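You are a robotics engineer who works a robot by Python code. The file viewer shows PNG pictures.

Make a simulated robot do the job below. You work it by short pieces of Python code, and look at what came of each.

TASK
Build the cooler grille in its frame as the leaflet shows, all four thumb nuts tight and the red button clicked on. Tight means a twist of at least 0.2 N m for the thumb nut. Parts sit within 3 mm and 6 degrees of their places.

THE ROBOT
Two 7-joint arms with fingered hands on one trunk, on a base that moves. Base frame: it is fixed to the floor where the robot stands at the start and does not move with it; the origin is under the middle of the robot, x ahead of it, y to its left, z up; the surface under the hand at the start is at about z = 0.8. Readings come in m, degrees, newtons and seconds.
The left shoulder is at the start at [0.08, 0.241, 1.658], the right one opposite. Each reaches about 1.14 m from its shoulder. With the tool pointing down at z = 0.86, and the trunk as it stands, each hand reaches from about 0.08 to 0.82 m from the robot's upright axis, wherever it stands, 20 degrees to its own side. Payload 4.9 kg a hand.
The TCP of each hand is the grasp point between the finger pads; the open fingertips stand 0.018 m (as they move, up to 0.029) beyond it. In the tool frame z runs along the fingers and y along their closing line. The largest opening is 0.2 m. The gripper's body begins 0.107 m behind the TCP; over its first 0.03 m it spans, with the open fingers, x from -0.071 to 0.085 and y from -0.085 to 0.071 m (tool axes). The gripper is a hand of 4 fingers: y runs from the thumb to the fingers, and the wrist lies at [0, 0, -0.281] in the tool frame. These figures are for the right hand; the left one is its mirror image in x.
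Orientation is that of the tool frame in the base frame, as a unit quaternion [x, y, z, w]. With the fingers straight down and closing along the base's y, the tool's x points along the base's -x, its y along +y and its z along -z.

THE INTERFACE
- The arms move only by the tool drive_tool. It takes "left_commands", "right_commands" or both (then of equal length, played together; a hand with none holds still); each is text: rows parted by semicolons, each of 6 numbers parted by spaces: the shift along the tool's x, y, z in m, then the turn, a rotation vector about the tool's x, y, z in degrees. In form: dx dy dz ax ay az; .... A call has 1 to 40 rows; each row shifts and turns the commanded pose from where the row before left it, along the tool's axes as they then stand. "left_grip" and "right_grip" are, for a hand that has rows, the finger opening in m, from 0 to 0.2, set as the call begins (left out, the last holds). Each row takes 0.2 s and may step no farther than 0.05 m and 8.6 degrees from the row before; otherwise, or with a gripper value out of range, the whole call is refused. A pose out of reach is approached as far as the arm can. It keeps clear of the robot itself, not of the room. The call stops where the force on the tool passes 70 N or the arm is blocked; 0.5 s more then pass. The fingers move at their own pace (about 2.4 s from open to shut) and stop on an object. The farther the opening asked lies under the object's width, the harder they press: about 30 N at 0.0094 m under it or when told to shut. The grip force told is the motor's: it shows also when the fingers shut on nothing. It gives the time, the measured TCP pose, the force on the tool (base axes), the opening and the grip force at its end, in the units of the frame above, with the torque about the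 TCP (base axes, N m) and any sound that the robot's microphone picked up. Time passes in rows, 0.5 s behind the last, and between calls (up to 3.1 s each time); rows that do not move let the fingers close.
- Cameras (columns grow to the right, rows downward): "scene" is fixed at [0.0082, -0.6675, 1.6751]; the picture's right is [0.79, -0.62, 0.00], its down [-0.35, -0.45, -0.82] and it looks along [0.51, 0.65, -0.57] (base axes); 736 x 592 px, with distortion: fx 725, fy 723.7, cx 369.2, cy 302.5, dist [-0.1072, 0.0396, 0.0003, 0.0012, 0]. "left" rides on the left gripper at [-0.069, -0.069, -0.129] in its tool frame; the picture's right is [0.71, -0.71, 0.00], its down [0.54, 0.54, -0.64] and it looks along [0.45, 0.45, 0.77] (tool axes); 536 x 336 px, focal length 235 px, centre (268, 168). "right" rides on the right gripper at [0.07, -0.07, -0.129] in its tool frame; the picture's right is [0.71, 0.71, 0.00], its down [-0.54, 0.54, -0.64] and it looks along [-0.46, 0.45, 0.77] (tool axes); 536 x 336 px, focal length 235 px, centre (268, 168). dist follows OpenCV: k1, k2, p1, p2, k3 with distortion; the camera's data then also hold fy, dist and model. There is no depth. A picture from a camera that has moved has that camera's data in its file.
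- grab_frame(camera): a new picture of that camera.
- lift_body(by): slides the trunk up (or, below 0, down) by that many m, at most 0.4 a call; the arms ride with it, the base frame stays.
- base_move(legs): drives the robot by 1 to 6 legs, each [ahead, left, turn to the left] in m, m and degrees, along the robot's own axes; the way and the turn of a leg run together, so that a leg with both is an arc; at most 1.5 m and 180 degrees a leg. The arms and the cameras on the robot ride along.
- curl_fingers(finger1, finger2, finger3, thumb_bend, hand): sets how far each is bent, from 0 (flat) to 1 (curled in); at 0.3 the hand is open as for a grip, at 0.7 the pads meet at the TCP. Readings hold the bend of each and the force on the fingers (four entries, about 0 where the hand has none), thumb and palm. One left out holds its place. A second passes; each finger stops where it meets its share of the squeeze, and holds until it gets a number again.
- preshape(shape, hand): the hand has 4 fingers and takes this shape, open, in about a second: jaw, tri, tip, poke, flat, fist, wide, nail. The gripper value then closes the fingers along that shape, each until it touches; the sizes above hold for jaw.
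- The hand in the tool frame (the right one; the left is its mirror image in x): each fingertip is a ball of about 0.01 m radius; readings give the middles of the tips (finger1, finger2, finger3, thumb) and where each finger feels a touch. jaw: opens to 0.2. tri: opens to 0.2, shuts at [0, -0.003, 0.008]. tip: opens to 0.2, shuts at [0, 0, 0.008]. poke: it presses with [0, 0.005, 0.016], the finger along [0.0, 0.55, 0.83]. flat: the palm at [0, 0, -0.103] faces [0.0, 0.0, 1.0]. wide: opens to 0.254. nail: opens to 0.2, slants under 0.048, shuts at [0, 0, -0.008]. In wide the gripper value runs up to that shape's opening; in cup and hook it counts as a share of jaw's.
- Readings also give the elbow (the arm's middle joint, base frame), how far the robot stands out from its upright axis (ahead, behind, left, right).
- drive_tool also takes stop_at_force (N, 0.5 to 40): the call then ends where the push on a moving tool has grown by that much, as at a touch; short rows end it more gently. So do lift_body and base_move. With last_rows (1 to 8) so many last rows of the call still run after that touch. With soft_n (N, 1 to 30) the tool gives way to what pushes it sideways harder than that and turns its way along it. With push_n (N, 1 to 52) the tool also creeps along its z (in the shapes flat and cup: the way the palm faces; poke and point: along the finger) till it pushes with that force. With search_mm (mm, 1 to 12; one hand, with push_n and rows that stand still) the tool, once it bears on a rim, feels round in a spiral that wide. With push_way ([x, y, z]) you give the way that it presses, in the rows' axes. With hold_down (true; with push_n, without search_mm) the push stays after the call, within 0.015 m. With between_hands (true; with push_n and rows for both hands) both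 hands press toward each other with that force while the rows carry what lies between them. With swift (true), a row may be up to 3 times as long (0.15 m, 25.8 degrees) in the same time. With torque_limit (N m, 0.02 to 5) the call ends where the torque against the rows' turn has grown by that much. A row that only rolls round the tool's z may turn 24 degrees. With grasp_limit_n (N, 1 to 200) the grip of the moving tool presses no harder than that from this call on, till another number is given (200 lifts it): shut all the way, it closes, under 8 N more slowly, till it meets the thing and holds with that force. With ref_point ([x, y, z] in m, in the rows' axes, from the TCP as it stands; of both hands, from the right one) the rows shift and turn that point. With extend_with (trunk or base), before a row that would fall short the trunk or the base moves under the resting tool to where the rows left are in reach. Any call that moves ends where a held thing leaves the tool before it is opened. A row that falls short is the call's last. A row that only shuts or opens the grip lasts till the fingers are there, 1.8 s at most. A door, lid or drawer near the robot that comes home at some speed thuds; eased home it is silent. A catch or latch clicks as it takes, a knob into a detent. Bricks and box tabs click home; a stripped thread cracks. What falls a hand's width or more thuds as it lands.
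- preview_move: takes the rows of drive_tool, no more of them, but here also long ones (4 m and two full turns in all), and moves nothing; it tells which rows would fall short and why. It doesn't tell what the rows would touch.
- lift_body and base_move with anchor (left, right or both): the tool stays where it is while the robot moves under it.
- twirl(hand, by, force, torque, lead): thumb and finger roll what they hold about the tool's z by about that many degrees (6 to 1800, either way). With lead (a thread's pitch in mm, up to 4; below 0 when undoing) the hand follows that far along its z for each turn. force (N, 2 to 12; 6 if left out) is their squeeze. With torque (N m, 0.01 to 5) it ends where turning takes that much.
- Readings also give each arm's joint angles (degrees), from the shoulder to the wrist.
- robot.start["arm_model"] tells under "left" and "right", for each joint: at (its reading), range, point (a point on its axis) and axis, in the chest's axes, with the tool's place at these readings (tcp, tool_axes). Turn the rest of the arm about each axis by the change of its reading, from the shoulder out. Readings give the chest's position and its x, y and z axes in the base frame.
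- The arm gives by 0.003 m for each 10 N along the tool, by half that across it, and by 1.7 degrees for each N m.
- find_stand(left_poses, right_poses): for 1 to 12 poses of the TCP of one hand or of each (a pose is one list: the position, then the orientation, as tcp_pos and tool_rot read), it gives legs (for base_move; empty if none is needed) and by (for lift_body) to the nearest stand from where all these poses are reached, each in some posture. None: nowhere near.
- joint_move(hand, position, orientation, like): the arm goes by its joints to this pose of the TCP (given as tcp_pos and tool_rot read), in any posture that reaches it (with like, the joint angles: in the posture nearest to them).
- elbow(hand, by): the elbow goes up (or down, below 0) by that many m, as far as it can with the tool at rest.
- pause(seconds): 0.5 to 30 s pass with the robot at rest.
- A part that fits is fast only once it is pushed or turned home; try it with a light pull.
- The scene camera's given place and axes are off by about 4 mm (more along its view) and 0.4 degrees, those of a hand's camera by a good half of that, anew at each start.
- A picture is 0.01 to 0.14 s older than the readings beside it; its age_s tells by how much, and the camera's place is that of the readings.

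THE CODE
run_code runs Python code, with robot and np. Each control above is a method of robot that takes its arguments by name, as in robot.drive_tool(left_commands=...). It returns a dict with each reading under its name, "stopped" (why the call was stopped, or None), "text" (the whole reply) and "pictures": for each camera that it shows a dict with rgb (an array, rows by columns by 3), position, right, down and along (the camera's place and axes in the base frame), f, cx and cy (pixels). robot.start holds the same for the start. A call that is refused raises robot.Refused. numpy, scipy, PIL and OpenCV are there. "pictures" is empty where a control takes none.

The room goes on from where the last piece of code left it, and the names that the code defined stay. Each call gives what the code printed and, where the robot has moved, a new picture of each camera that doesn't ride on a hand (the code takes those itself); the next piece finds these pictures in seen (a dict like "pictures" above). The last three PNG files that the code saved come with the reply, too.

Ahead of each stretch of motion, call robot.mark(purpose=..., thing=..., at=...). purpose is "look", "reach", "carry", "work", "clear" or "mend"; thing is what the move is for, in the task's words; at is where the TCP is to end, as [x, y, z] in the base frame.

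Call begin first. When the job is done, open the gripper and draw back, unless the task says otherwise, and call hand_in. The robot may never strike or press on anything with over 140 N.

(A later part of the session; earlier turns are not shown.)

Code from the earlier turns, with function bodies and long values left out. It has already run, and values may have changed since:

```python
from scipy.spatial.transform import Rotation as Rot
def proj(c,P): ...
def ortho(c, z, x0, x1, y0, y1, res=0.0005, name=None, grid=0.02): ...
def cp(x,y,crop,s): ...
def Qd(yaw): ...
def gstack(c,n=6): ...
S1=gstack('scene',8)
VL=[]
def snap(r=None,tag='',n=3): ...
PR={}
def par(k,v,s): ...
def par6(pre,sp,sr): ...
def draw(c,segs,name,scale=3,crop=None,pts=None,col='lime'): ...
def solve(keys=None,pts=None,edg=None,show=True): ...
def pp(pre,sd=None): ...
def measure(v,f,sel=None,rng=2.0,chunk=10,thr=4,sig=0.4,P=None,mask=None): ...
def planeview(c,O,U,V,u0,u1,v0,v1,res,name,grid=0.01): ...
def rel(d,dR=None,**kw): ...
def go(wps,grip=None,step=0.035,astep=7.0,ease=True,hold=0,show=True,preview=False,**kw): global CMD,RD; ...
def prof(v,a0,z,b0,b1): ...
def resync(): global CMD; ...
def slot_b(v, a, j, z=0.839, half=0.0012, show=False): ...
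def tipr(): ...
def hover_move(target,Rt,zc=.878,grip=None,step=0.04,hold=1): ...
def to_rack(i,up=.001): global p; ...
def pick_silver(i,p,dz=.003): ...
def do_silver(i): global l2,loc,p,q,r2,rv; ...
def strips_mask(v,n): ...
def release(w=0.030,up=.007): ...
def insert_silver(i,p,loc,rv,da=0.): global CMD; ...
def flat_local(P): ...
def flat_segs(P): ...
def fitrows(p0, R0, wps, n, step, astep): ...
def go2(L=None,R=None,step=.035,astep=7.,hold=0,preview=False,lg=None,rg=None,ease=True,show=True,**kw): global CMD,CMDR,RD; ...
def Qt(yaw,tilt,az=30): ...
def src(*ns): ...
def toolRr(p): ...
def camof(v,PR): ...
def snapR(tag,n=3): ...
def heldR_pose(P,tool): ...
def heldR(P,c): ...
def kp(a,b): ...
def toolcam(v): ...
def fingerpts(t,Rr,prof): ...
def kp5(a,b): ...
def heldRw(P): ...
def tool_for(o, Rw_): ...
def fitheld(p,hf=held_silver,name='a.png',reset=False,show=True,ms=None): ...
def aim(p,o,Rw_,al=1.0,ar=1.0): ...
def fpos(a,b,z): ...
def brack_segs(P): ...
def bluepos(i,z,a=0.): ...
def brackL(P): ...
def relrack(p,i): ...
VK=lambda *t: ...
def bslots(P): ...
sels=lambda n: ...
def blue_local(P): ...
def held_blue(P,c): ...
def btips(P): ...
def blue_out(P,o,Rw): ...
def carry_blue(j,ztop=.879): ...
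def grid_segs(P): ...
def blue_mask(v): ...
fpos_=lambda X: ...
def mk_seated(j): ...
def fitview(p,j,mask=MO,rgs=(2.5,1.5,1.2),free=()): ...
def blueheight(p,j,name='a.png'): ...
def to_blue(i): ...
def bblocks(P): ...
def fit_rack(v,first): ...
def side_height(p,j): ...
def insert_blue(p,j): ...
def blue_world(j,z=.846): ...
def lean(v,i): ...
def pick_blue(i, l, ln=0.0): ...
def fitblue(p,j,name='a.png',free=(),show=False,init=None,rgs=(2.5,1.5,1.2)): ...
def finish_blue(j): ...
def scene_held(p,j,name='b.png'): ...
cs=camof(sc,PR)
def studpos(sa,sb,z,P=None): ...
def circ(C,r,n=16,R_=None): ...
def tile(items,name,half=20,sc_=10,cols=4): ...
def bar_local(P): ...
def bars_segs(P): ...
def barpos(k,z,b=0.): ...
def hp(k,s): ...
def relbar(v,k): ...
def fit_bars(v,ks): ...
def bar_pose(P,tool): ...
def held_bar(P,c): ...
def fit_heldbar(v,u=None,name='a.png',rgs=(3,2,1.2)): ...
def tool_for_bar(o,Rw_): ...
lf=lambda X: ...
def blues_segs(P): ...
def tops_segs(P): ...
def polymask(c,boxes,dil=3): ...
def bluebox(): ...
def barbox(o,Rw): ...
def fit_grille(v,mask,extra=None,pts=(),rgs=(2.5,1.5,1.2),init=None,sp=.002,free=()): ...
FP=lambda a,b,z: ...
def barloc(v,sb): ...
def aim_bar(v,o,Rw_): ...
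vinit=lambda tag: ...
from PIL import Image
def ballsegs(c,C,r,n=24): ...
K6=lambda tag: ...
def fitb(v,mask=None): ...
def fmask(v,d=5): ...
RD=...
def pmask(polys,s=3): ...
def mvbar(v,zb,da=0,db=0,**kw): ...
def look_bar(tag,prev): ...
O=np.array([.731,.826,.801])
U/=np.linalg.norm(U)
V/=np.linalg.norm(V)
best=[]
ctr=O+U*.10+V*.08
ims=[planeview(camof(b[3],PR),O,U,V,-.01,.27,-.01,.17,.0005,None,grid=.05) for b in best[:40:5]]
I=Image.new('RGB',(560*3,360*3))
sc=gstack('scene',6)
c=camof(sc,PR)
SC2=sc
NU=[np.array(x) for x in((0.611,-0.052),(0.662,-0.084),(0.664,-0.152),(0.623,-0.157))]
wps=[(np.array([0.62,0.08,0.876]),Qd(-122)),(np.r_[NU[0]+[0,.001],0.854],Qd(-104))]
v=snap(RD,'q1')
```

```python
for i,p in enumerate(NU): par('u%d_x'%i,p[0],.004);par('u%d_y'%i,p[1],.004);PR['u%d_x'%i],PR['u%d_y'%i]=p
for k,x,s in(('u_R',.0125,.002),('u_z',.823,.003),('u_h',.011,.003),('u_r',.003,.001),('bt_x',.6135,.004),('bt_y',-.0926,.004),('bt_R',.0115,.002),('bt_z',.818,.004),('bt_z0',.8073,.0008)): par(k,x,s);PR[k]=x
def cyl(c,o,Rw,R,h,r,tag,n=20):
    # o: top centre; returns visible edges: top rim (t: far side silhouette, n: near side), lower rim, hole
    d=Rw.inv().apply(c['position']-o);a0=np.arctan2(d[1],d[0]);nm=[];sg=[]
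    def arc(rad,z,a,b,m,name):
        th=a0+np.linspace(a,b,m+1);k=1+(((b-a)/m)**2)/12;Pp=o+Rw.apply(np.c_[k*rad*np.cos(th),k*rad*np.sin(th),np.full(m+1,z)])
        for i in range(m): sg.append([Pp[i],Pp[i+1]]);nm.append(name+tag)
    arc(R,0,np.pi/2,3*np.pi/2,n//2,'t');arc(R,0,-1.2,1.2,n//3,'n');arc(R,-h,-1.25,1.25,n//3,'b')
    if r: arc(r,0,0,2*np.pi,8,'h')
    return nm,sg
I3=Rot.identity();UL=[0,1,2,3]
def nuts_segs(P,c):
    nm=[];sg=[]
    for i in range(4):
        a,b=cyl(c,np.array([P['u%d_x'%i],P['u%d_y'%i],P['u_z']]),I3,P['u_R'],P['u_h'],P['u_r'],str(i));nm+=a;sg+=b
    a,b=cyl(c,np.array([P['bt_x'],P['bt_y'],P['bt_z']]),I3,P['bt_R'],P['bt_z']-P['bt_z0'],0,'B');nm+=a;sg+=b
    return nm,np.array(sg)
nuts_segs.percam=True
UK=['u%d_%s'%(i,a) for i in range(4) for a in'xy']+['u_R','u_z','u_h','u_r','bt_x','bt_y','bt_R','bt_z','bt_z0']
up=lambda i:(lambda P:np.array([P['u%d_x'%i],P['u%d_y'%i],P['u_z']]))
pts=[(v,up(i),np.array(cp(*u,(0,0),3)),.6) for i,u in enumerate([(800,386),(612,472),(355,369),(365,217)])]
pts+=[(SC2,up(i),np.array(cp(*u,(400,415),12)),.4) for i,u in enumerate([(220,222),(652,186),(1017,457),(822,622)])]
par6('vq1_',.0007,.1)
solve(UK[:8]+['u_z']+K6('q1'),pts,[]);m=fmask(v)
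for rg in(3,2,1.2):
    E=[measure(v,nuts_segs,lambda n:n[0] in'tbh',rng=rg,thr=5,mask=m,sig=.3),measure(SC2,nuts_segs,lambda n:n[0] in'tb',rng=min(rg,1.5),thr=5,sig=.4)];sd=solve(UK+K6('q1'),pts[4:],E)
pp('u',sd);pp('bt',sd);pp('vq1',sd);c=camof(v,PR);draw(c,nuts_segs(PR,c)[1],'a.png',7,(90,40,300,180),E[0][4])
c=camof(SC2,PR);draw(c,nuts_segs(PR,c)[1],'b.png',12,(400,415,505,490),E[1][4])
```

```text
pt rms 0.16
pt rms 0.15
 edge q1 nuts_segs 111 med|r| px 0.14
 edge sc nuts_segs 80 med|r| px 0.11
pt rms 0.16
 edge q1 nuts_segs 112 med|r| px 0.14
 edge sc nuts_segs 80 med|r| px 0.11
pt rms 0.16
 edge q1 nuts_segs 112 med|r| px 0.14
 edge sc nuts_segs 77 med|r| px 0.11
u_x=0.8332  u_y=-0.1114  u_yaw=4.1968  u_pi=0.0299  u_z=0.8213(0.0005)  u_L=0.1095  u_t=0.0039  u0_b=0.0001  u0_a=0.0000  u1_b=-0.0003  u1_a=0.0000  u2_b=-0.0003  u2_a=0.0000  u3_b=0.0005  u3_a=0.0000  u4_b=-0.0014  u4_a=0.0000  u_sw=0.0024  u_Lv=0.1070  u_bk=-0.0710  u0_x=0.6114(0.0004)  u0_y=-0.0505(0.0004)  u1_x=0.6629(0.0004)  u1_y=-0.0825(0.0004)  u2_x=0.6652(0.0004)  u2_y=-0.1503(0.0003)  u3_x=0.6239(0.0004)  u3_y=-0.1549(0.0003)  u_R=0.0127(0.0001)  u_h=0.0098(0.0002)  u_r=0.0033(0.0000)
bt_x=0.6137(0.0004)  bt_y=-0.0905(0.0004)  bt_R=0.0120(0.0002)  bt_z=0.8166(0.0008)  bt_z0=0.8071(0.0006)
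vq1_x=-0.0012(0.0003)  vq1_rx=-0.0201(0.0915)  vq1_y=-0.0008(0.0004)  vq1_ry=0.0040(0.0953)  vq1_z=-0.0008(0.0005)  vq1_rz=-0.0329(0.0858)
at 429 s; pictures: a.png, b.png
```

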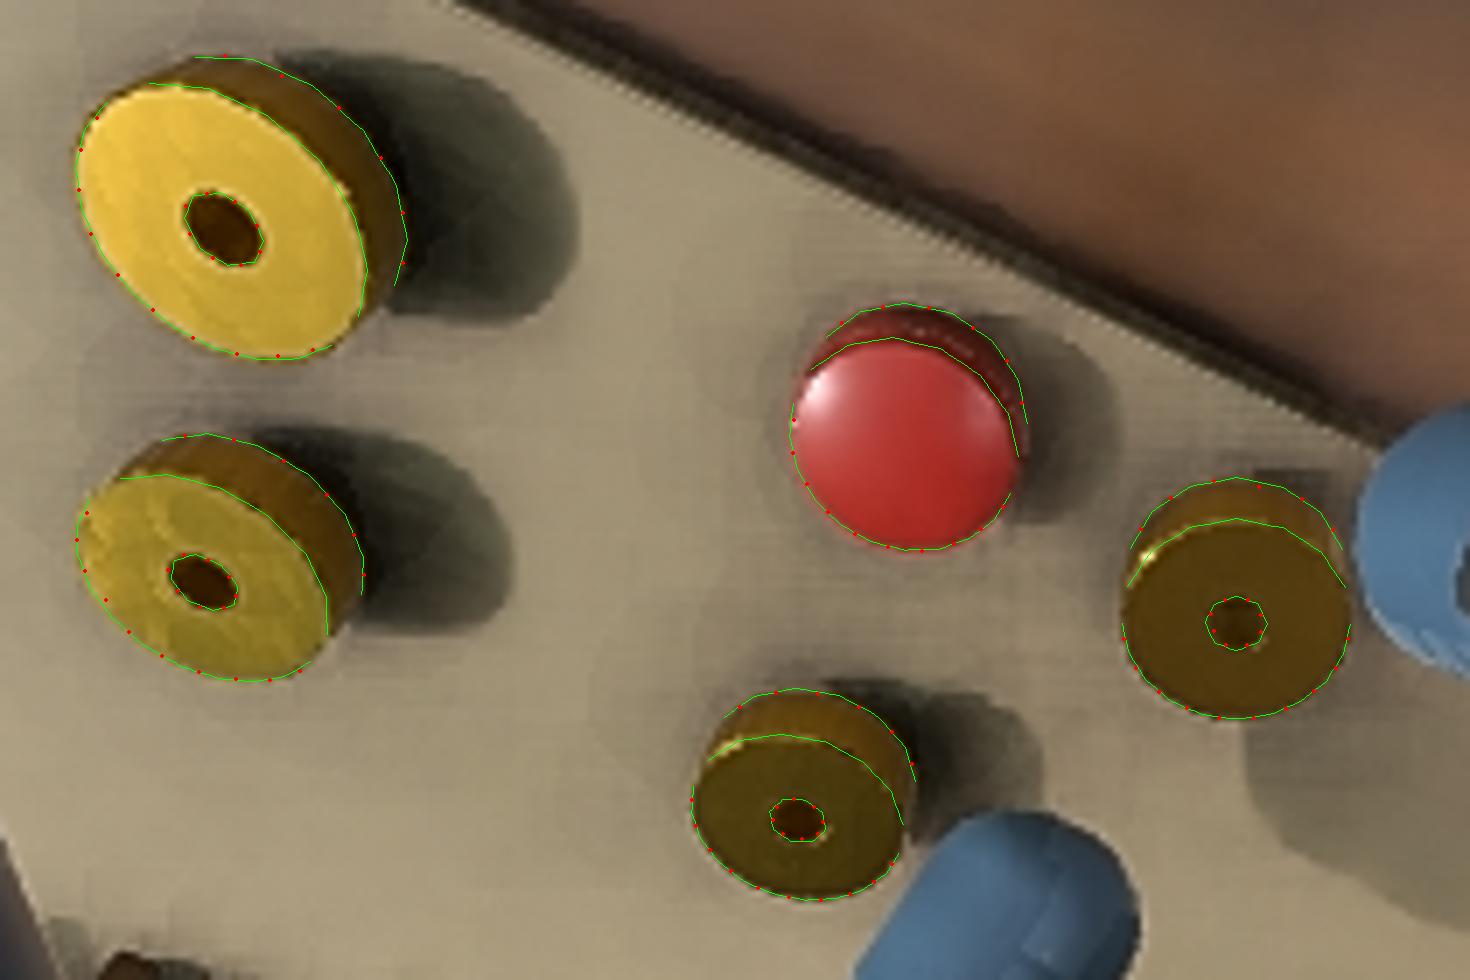

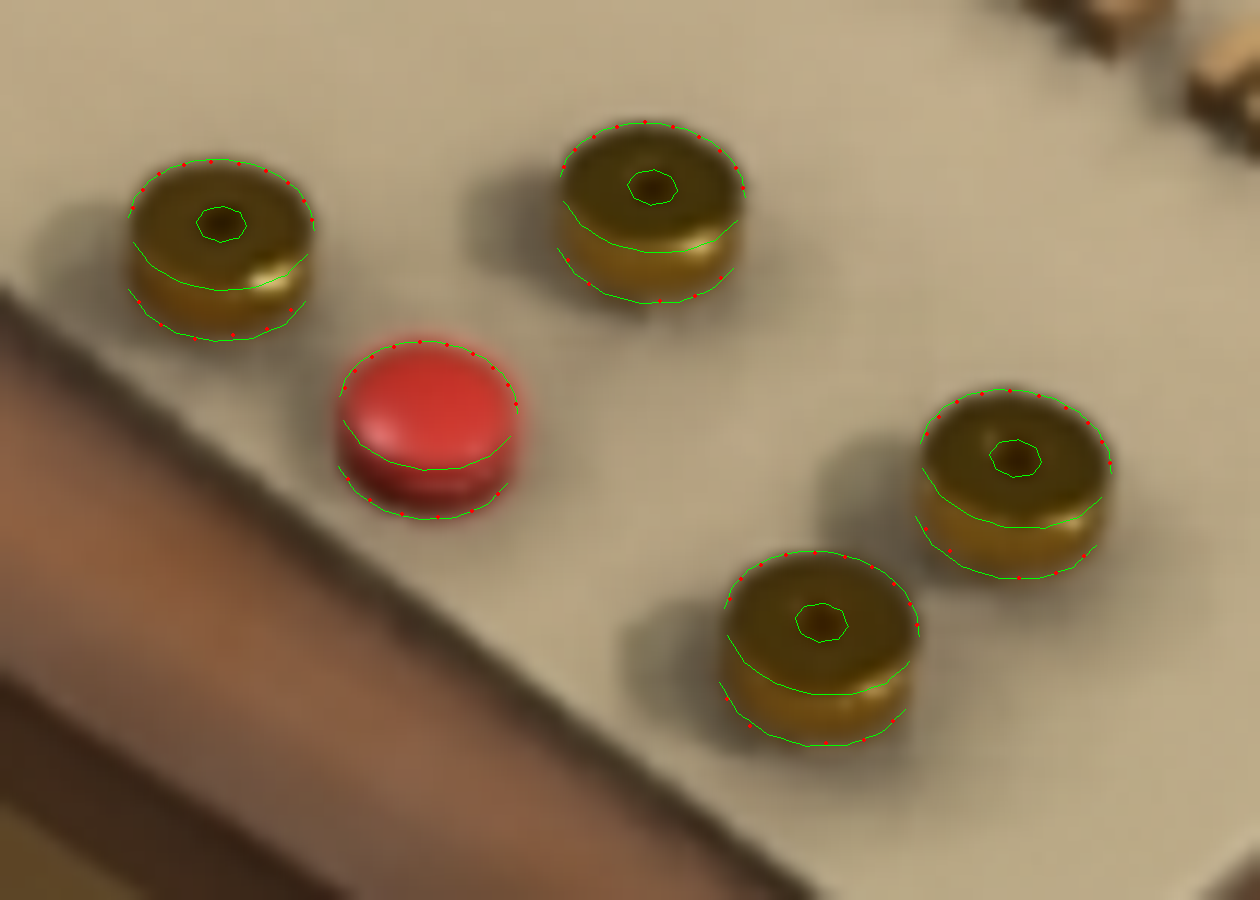

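```python
import inspect
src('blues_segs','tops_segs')
def relnut(v,i):
    t,Rr=camof(v,PR)['tool'];p=np.array([PR['u%d_x'%i],PR['u%d_y'%i],PR['u_z']]) if i!='B' else np.array([PR['bt_x'],PR['bt_y'],PR['bt_z']])
    l=Rr.inv().apply(p-t);print('nut top in tool mm',(l*1e3).round(2),'tilt',Rr.apply([0,0,1])[:2].round(4));return p-t
d=relnut(v,0)
rel([d[0],d[1],d[2]+0.0075],step=.012)
def look_nut(tag,i,prev=None,name='a.png'):
    v=snap(RD,tag);par6('v'+tag+'_',.0015,.1)
    if prev:
        for k,x in zip(K6(tag),vinit(prev)): par(k,x,.0012 if k[-2]=='_' else .1);PR[k]=x
    m=fmask(v,7)
    for rg in(3,2,1.2):
        E=[measure(v,nuts_segs,lambda n:n[0] in'tbh' and (n[1]=='B' or int(n[1]) in UL),rng=rg,thr=5,mask=m,sig=.3)];sd=solve(K6(tag),[],E,show=rg==1.2)
    pp('v'+tag+'_',sd);c=camof(v,PR);draw(c,nuts_segs(PR,c)[1],name,5,(60,20,360,220),E[0][4])
    return v,relnut(v,i)
v,d=look_nut('q2',0,'q1')
```

```text
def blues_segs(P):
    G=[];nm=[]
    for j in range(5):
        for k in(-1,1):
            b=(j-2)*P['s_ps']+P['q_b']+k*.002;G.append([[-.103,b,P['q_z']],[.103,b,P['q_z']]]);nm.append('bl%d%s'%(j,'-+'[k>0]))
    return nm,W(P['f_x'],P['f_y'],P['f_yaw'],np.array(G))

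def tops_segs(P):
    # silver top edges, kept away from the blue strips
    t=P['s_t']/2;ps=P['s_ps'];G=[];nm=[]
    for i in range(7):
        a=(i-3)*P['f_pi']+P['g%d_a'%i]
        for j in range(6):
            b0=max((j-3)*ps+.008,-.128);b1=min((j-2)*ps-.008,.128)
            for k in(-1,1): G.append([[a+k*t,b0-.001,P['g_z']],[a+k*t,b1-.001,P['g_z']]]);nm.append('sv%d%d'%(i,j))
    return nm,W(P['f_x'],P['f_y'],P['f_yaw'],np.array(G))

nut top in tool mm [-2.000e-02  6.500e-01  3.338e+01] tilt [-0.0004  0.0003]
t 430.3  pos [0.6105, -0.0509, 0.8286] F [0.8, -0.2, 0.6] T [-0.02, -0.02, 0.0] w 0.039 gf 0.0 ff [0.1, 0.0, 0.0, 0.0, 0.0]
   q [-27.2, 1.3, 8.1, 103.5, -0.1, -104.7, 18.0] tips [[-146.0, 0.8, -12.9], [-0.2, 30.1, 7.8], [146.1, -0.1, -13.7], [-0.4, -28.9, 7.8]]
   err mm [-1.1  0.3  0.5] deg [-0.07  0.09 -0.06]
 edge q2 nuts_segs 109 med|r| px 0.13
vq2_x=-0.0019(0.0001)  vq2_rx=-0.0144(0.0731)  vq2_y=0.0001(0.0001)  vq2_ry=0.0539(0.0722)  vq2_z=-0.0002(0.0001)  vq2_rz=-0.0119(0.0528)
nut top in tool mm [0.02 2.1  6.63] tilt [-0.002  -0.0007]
at 430 s; pictures: scene, a.png
```

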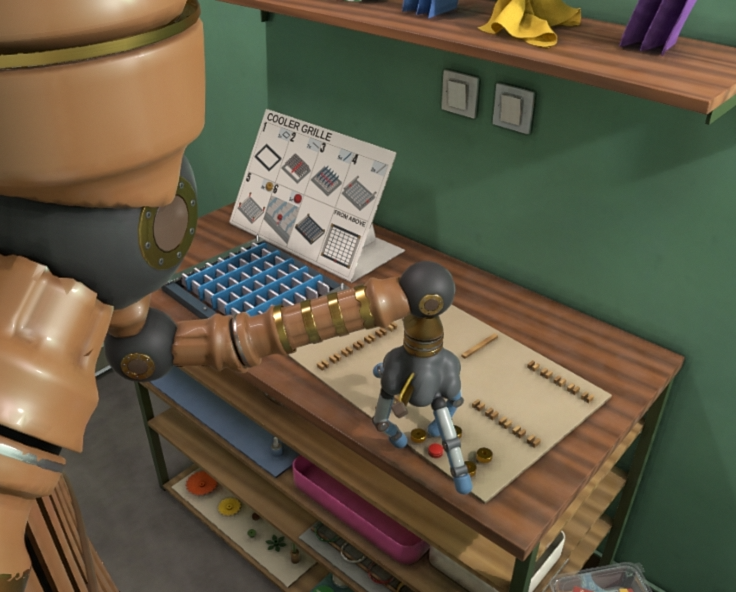

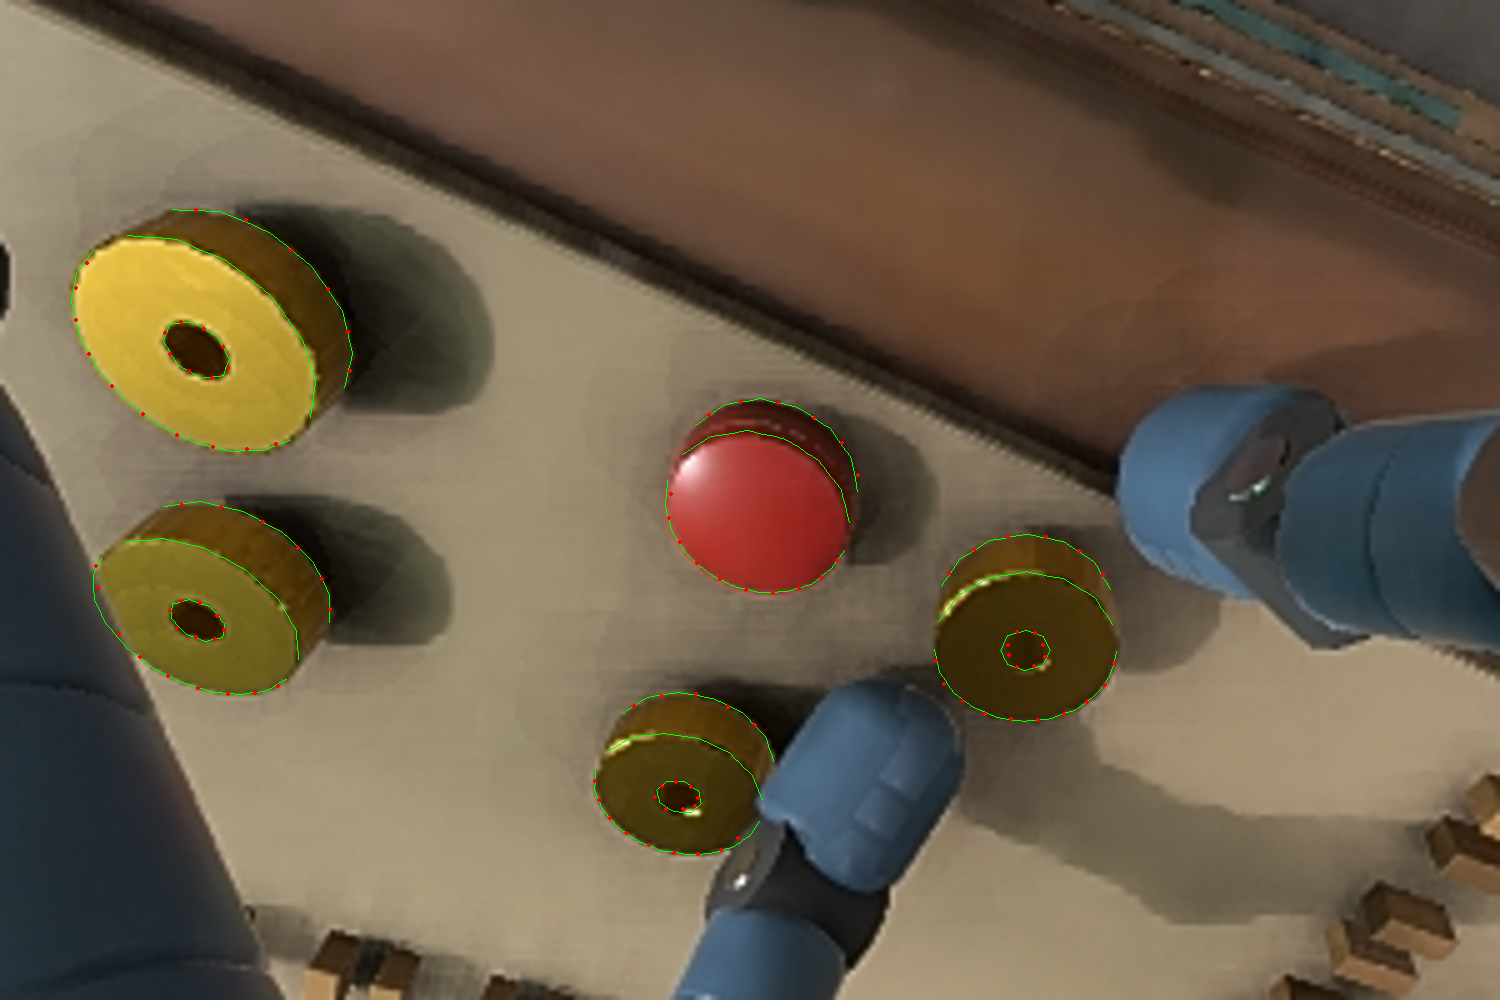

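```python
rel([d[0]*.8,d[1]*.8,-.0012],grip=0.019,hold=6,grasp_limit_n=6)
print(RD['left_bend'])
```

```text
t 431.8  pos [0.6125, -0.0511, 0.8277] F [0.2, 0.7, -0.8] T [0.01, 0.01, 0.0] w 0.0229 gf 3.3 ff [0.0, 2.2, 0.0, 2.2, 0.1]
   q [-27.1, 1.5, 8.2, 103.1, -0.2, -104.5, 17.8] tips [[-137.3, -0.2, -4.5], [-0.1, 20.2, 8.2], [134.8, 0.6, -3.9], [-0.1, -21.1, 7.9]]
   >> left_touch: [-, [0.002, 0.0124, 0.0073], -, [-0.0027, -0.0125, 0.0079]]
   err mm [-0.7  0.5  0.8] deg [-0.07  0.09 -0.06]
[0.1, 0.66, 0.12, 0.65]
at 432 s; pictures: scene
```

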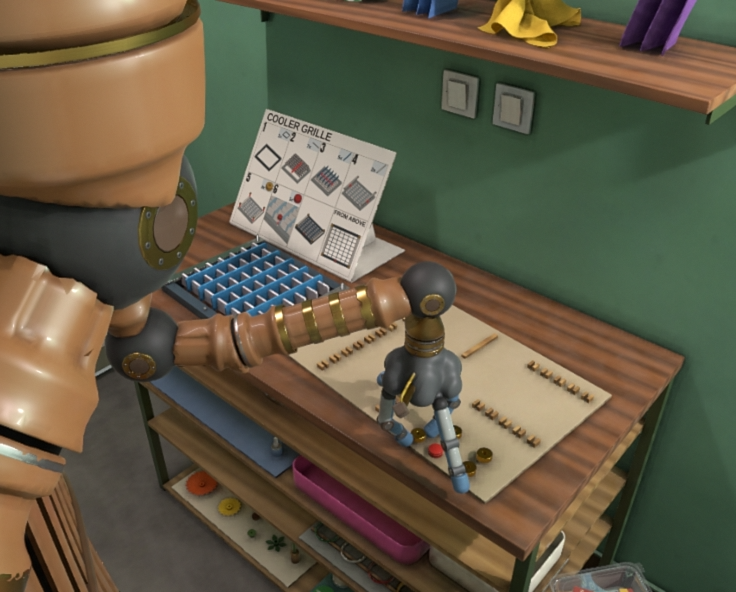

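```python
rel([0,0,0],grip=0.014,hold=2,grasp_limit_n=6.5)
print(RD['left_bend'])
robot.mark(purpose='carry',thing='first thumb nut',at=list(studpos(-1,-1,0.863).round(3)))
rel([0,0,.028],step=.008)
print(RD['left_bend'])
v=snap(RD,'q3');par6('vq3_',.001,.1)
Image.fromarray(v['rgb']).resize((1608,1008),Image.LANCZOS).save('a.png')
```

```text
t 432.6  pos [0.6125, -0.0511, 0.8277] F [0.0, -0.1, 0.2] T [-0.01, 0.0, 0.0] w 0.0229 gf 3.6 ff [0.1, 2.2, 0.0, 2.3, 0.0]
   q [-27.1, 1.5, 8.2, 103.1, -0.2, -104.5, 17.8] tips [[-135.9, 0.2, -3.8], [-0.1, 20.2, 8.2], [131.5, -0.6, -1.0], [-0.1, -21.1, 7.9]]
   >> left_touch: [-, [0.002, 0.012, 0.0078], -, [-0.0017, -0.013, 0.0085]]
   err mm [-0.7  0.5  0.8] deg [-0.07  0.09 -0.06]
[0.11, 0.66, 0.14, 0.65]
t 434.0  pos [0.6128, -0.0501, 0.854] F [-0.5, -0.1, 0.1] T [-0.03, -0.03, 0.04] w 0.0229 gf 2.8 ff [0.0, 2.4, 0.1, 2.2, 0.0]
   q [-26.9, 2.2, 8.1, 106.2, -0.3, -108.2, 17.6] tips [[-133.2, -0.8, -2.0], [-0.1, 20.2, 8.2], [138.8, -0.9, -5.6], [-0.1, -21.1, 7.9]]
   >> left_touch: [-, [0.0012, 0.0109, 0.0082], -, [-0.0017, -0.0136, 0.0083]]
   err mm [-0.4  1.5 -0.9] deg [-0.07  0.09 -0.06]
[0.13, 0.66, 0.05, 0.65]
at 434 s; pictures: scene, a.png
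```

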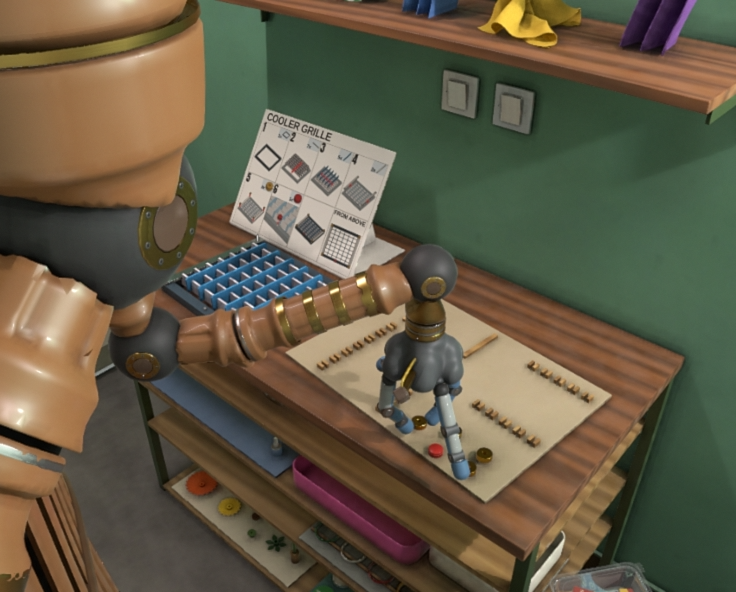

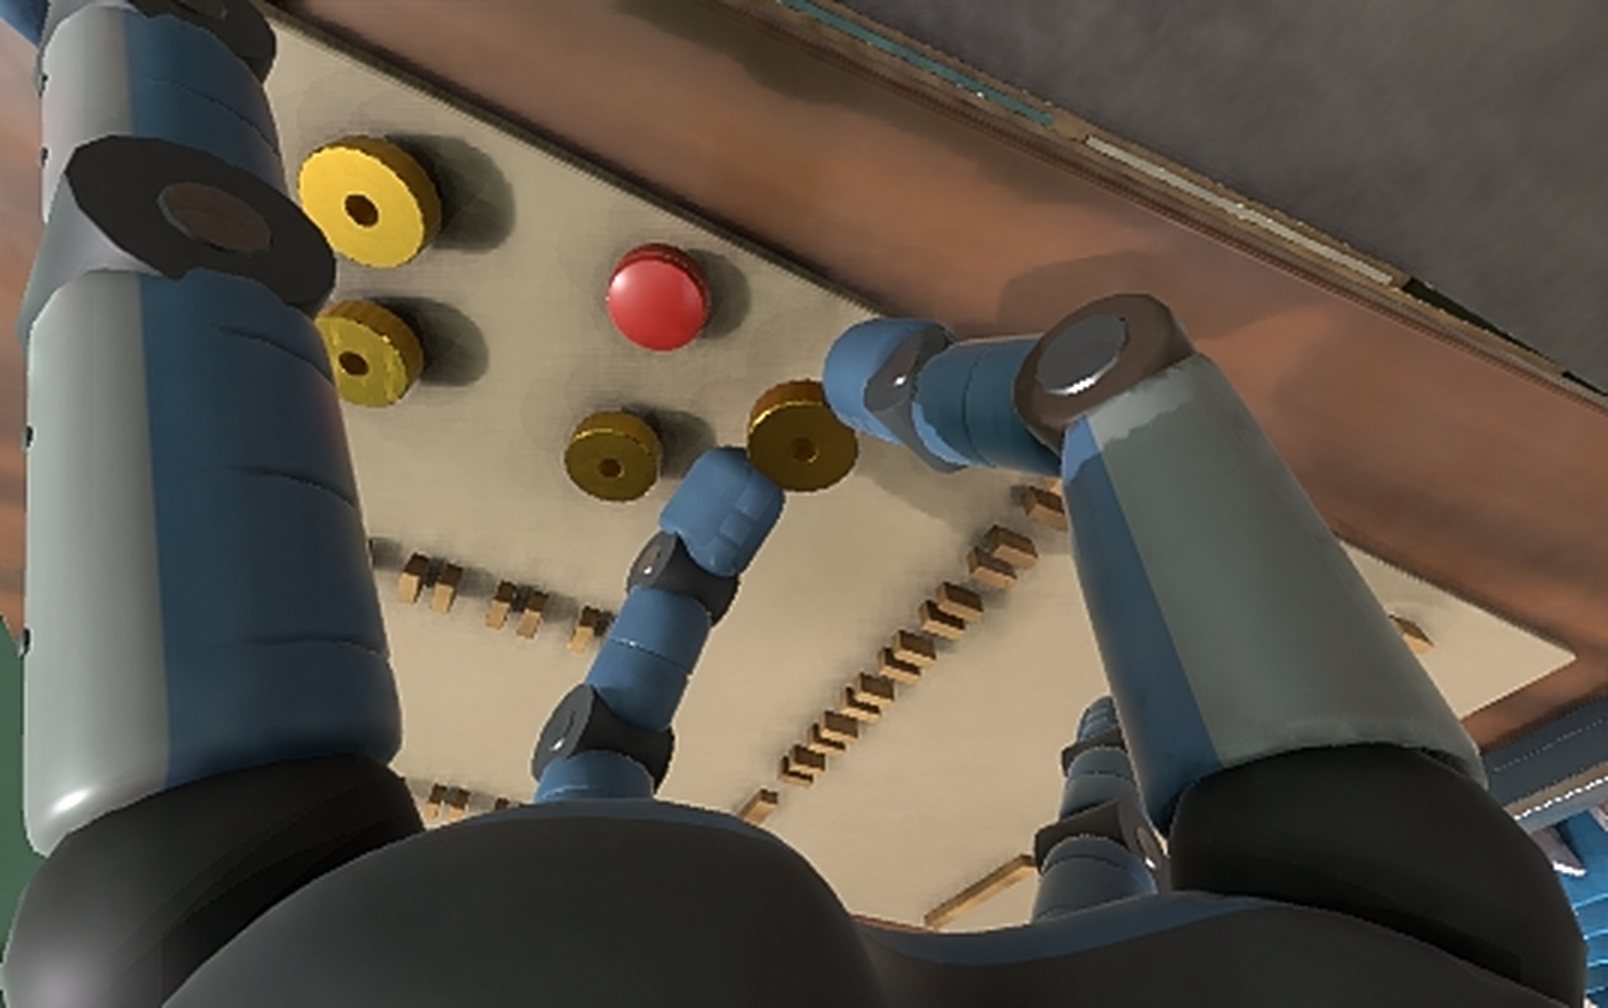

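```python
NK=['k_x','k_y','k_z','k_rx','k_ry']
FL=Rot.from_euler('x',180,degrees=True)
def nut_pose(P,tool):
    t,Rr=tool;return t+Rr.apply([P['k_x'],P['k_y'],P['k_z']]),Rr*Rot.from_rotvec([P['k_rx'],P['k_ry'],0],degrees=True)*FL
def held_nut(P,c):
    o,Rw=nut_pose(P,c['tool']);nm,sg=cyl(c,o,Rw,P['u_R'],P['u_h'],P['u_r'],'',n=30);return nm,np.array(sg)
held_nut.percam=True
def fit_heldnut(v,init=None,name='b.png',sz=.0005):
    if init is not None:
        for k,x,s in zip(NK,init,(.002,.002,sz,3,3)): par(k,x,s);PR[k]=x
    m=fmask(v,3)
    for rg in(2.5,1.5,1.2):
        E=[measure(v,held_nut,lambda n:n in'tbh',rng=rg,thr=4,mask=m,sig=.3)];sd=solve(NK,[],E,show=rg==1.2)
    pp('k_',sd);c=camof(v,PR)
    if name: draw(c,held_nut(PR,c)[1],name,12,(230,110,310,180),E[0][4])
print([k for k in PR if k.startswith('k_')])
fit_heldnut(v,[0,0,.0058,0,0])
S=studpos(-1,-1,0);T=np.r_[S[:2]+[.0032,-.001],0.873]
wps=[(np.array([0.585,0.12,0.874]),Qd(-135)),(T,Qd(-174))]
go(wps,preview=True)
```

```text
['k_a', 'k_b', 'k_z', 'k_yaw', 'k_pitch', 'k_roll']
 edge q3 held_nut 27 med|r| px 0.15
k_a=0.0019  k_b=0.0483  k_z=0.0058(0.0004)  k_yaw=-1.9012  k_pitch=-10.9197  k_roll=0.9261  k_x=0.0005(0.0002)  k_y=0.0003(0.0002)  k_rx=2.3613(1.1796)  k_ry=1.5447(1.2403)
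every row is in reach
left fingertips at the last pose, as now bent (base frame): [[0.393, 0.329, 0.875], [0.527, 0.322, 0.865], [0.662, 0.356, 0.879], [0.523, 0.363, 0.865]]
at 434 s; pictures: scene, b.png
```

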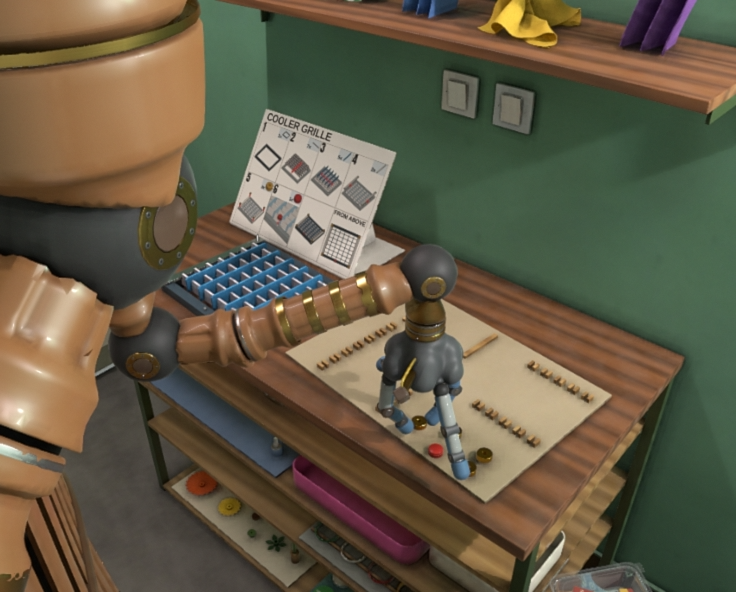

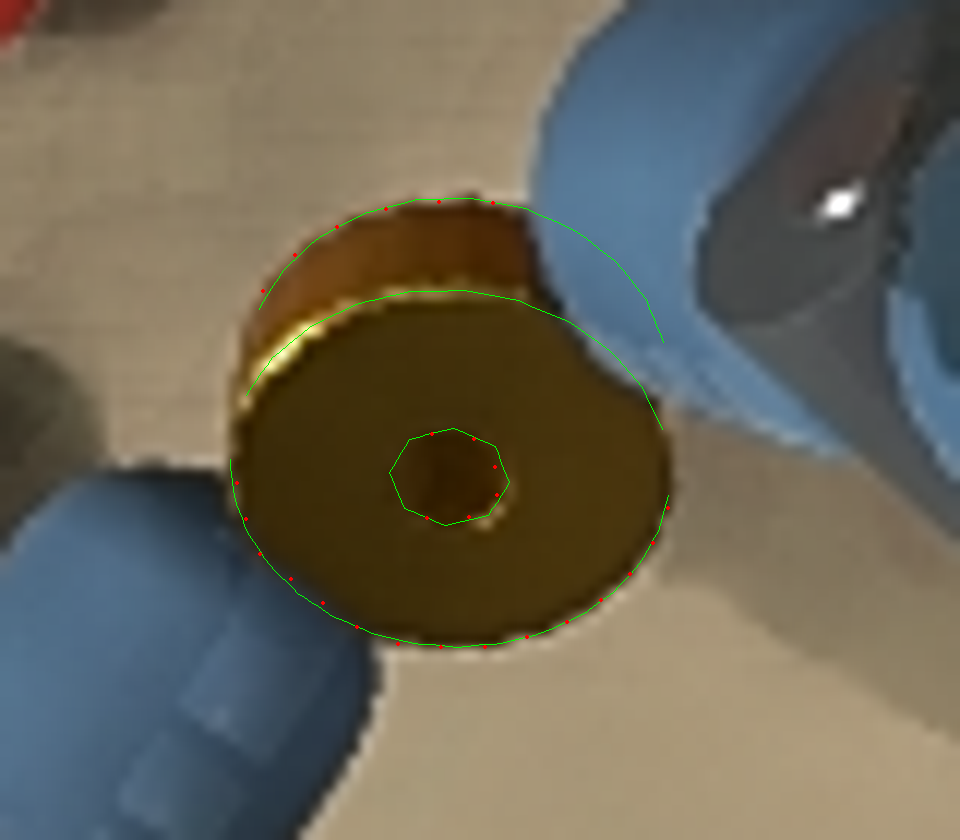

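```python
T[2]=0.874;wps=[(np.array([0.585,0.12,0.874]),Qd(-135)),(T,Qd(-174))]
go(wps,step=.03,astep=6)
v=snap(RD,'q4');par6('vq4_',.002,.25)
fit_heldnut(v,[PR[k] for k in NK])
c=camof(v,PR);Image.fromarray(v['rgb']).resize((1608,1008),Image.LANCZOS).save('a.png')
```

```text
t 438.1  pos [0.5241, 0.3416, 0.8744] F [1.0, 0.0, -0.9] T [0.0, 0.0, 0.03] w 0.0222 gf 2.8 ff [0.1, 2.1, 0.0, 2.0, 0.0]
   q [-20.2, -21.5, 45.3, 124.3, 15.9, -108.0, -89.2] tips [[-128.7, -1.2, -0.1], [-0.8, 19.6, 7.2], [128.1, 0.8, -0.2], [-0.1, -21.1, 7.9]]
   >> left_touch: [-, [0.0003, 0.0115, 0.0084], -, [-0.0022, -0.0128, 0.0092]]
   err mm [0.5 0.6 0.4] deg [ 0.12 -0.11 -0.04]
 edge q4 held_nut 29 med|r| px 0.16
k_a=0.0019  k_b=0.0483  k_z=0.0052(0.0004)  k_yaw=-1.9012  k_pitch=-10.9197  k_roll=0.9261  k_x=0.0000(0.0002)  k_y=0.0001(0.0002)  k_rx=1.4140(1.1417)  k_ry=0.3357(1.0249)
at 438 s; pictures: scene, b.png, a.png
```

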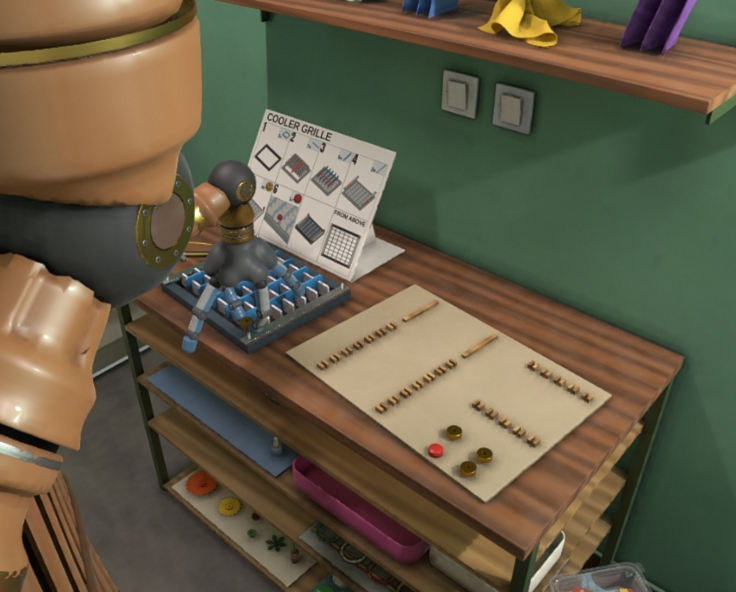

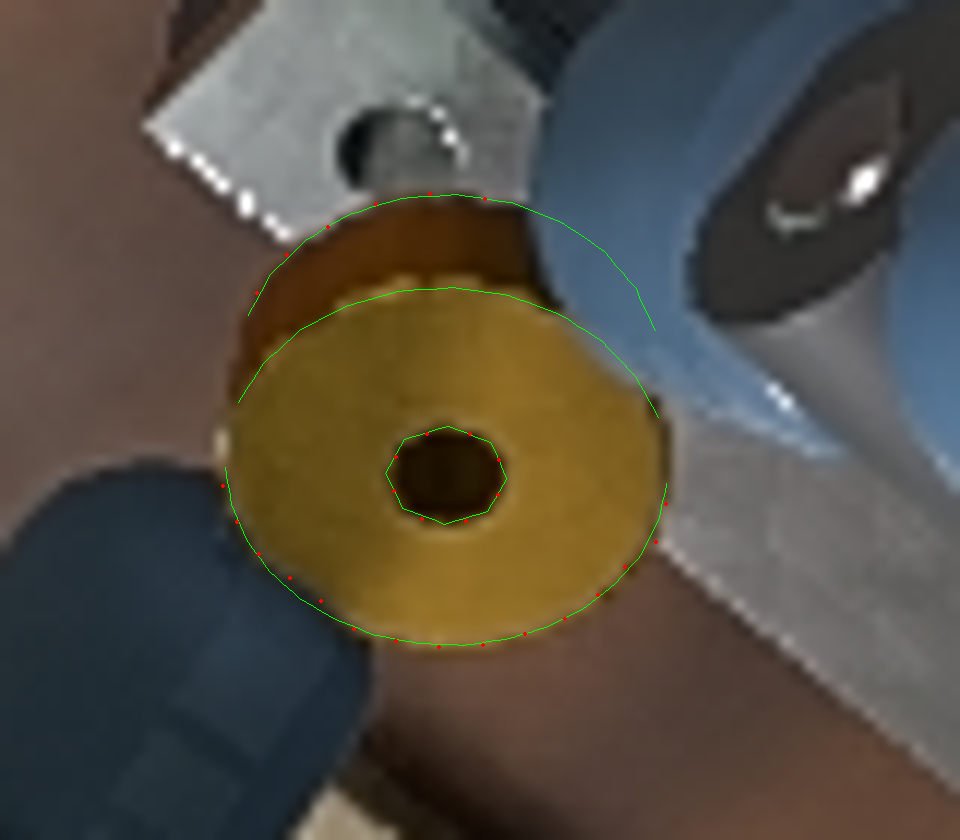

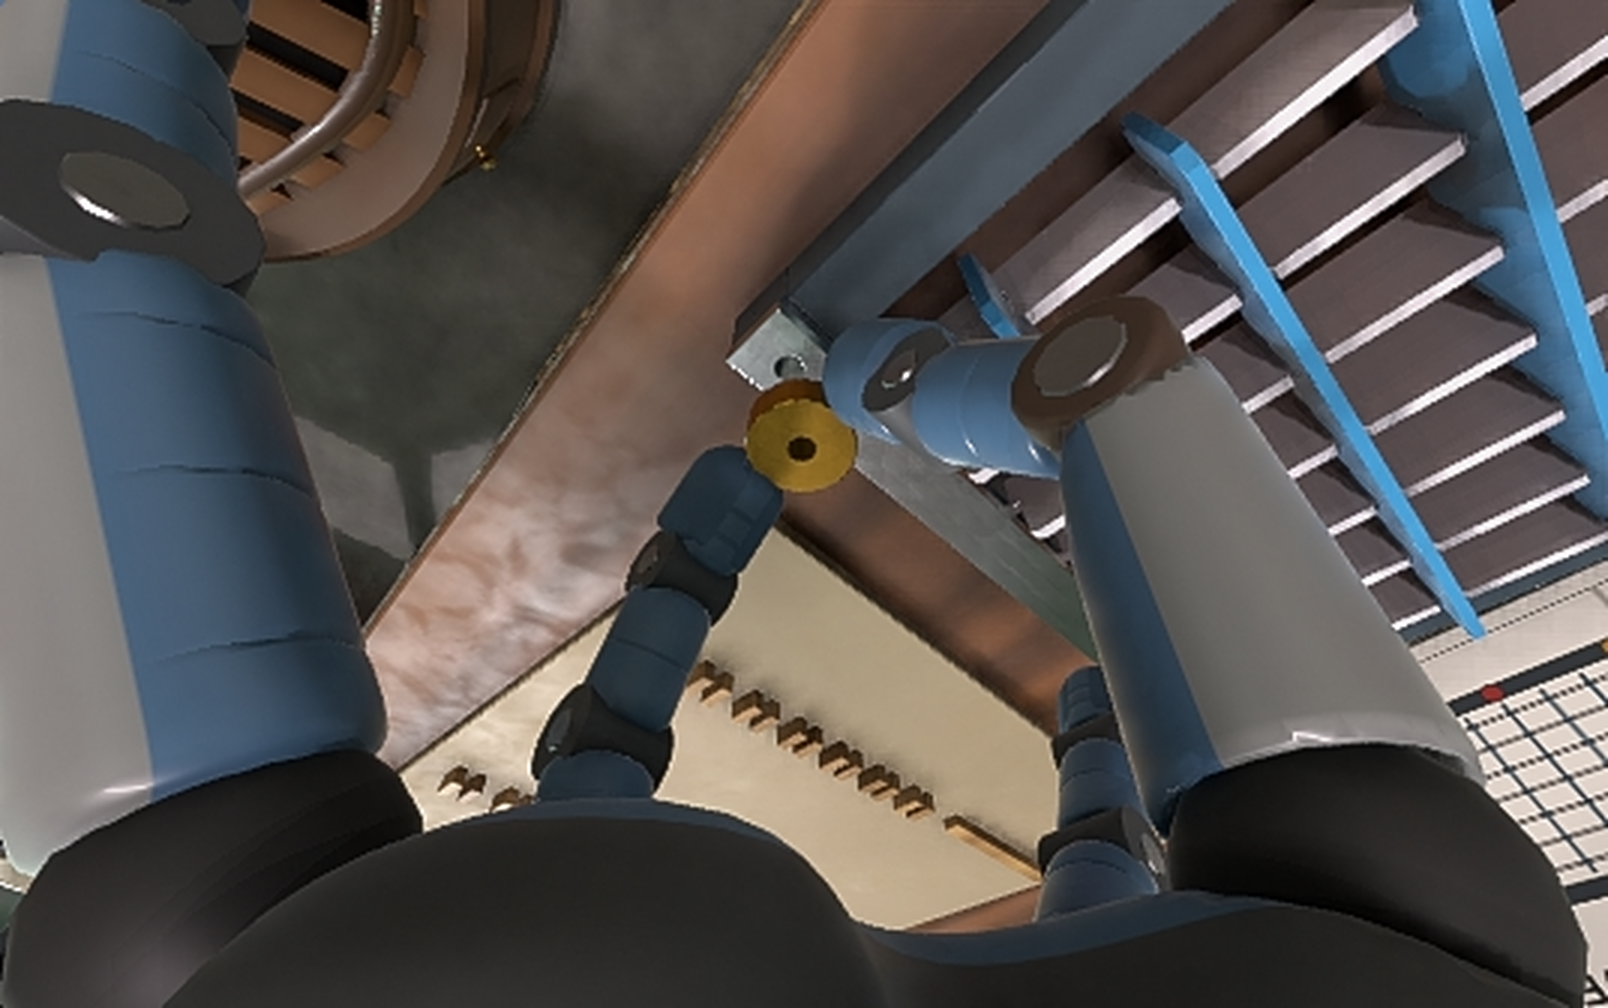

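```python
MN=pmask([[(0,0),(345,0),(345,280),(415,760),(440,800),(520,790),(525,700),(590,660),(620,560),(650,490),(690,440),(740,430),(745,390),(790,370),(815,370),(830,330),(880,308),(950,315),(1030,325),(1070,290),(1140,285),(1200,345),(1500,760),(1608,900),(1608,1008),(0,1008)]])
def nutloc(v,sa,sb):
    o,Rw=nut_pose(PR,camof(v,PR)['tool']);h=o+Rw.apply([0,0,-.014]);d=h-studpos(sa,sb,PR['t_z'])
    print('nut foot - stud top mm (world)',(d*1e3).round(2),'nut axis',np.degrees(Rw.apply([0,0,1])[:2]).round(1),'tool axis',np.degrees(-camof(v,PR)['tool'][1].apply([0,0,1])[:2]).round(2));return d
def studsil(c,sa,sb,z0=.8285):
    S0=studpos(sa,sb,z0);S1_=studpos(sa,sb,PR['t_z']-.001);d=c['position']-S0;n=np.array([-d[1],d[0],0]);n/=np.linalg.norm(n)
    return np.concatenate([[[S0+s*.003*n,S1_+s*.003*n] for s in(-1,1)],circ(S0,.003,12),circ(studpos(sa,sb,PR['t_z']),.002,10)])
def show_stud(v,sa,sb,E=None):
    c=camof(v,PR);draw(c,studsil(c,sa,sb),'b.png',14,(232,100,302,170))
    if E: draw(c,np.concatenate([blues_segs(PR)[1],tops_segs(PR)[1]]),'a.png',3,None,np.concatenate([e[4] for e in E]))
E=fit_grille(v,MN,None,init=vinit('p12'),rgs=(5,3,1.5,1.2));d=nutloc(v,-1,-1);show_stud(v,-1,-1,E)
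```

```text
edge q4 blues_segs 40 med|r| px 0.07
 edge q4 tops_segs 108 med|r| px 0.2
vq4_x=-0.0039(0.0001)  vq4_rx=-0.3516(0.1200)  vq4_y=0.0026(0.0001)  vq4_ry=0.0033(0.0648)  vq4_z=-0.0015(0.0004)  vq4_rz=-0.4503(0.0470)
nut foot - stud top mm (world) [ 1.48  3.21 11.63] nut axis [-0.3 -1.2] tool axis [-0.06  0.2 ]
at 438 s; pictures: b.png, a.png
```

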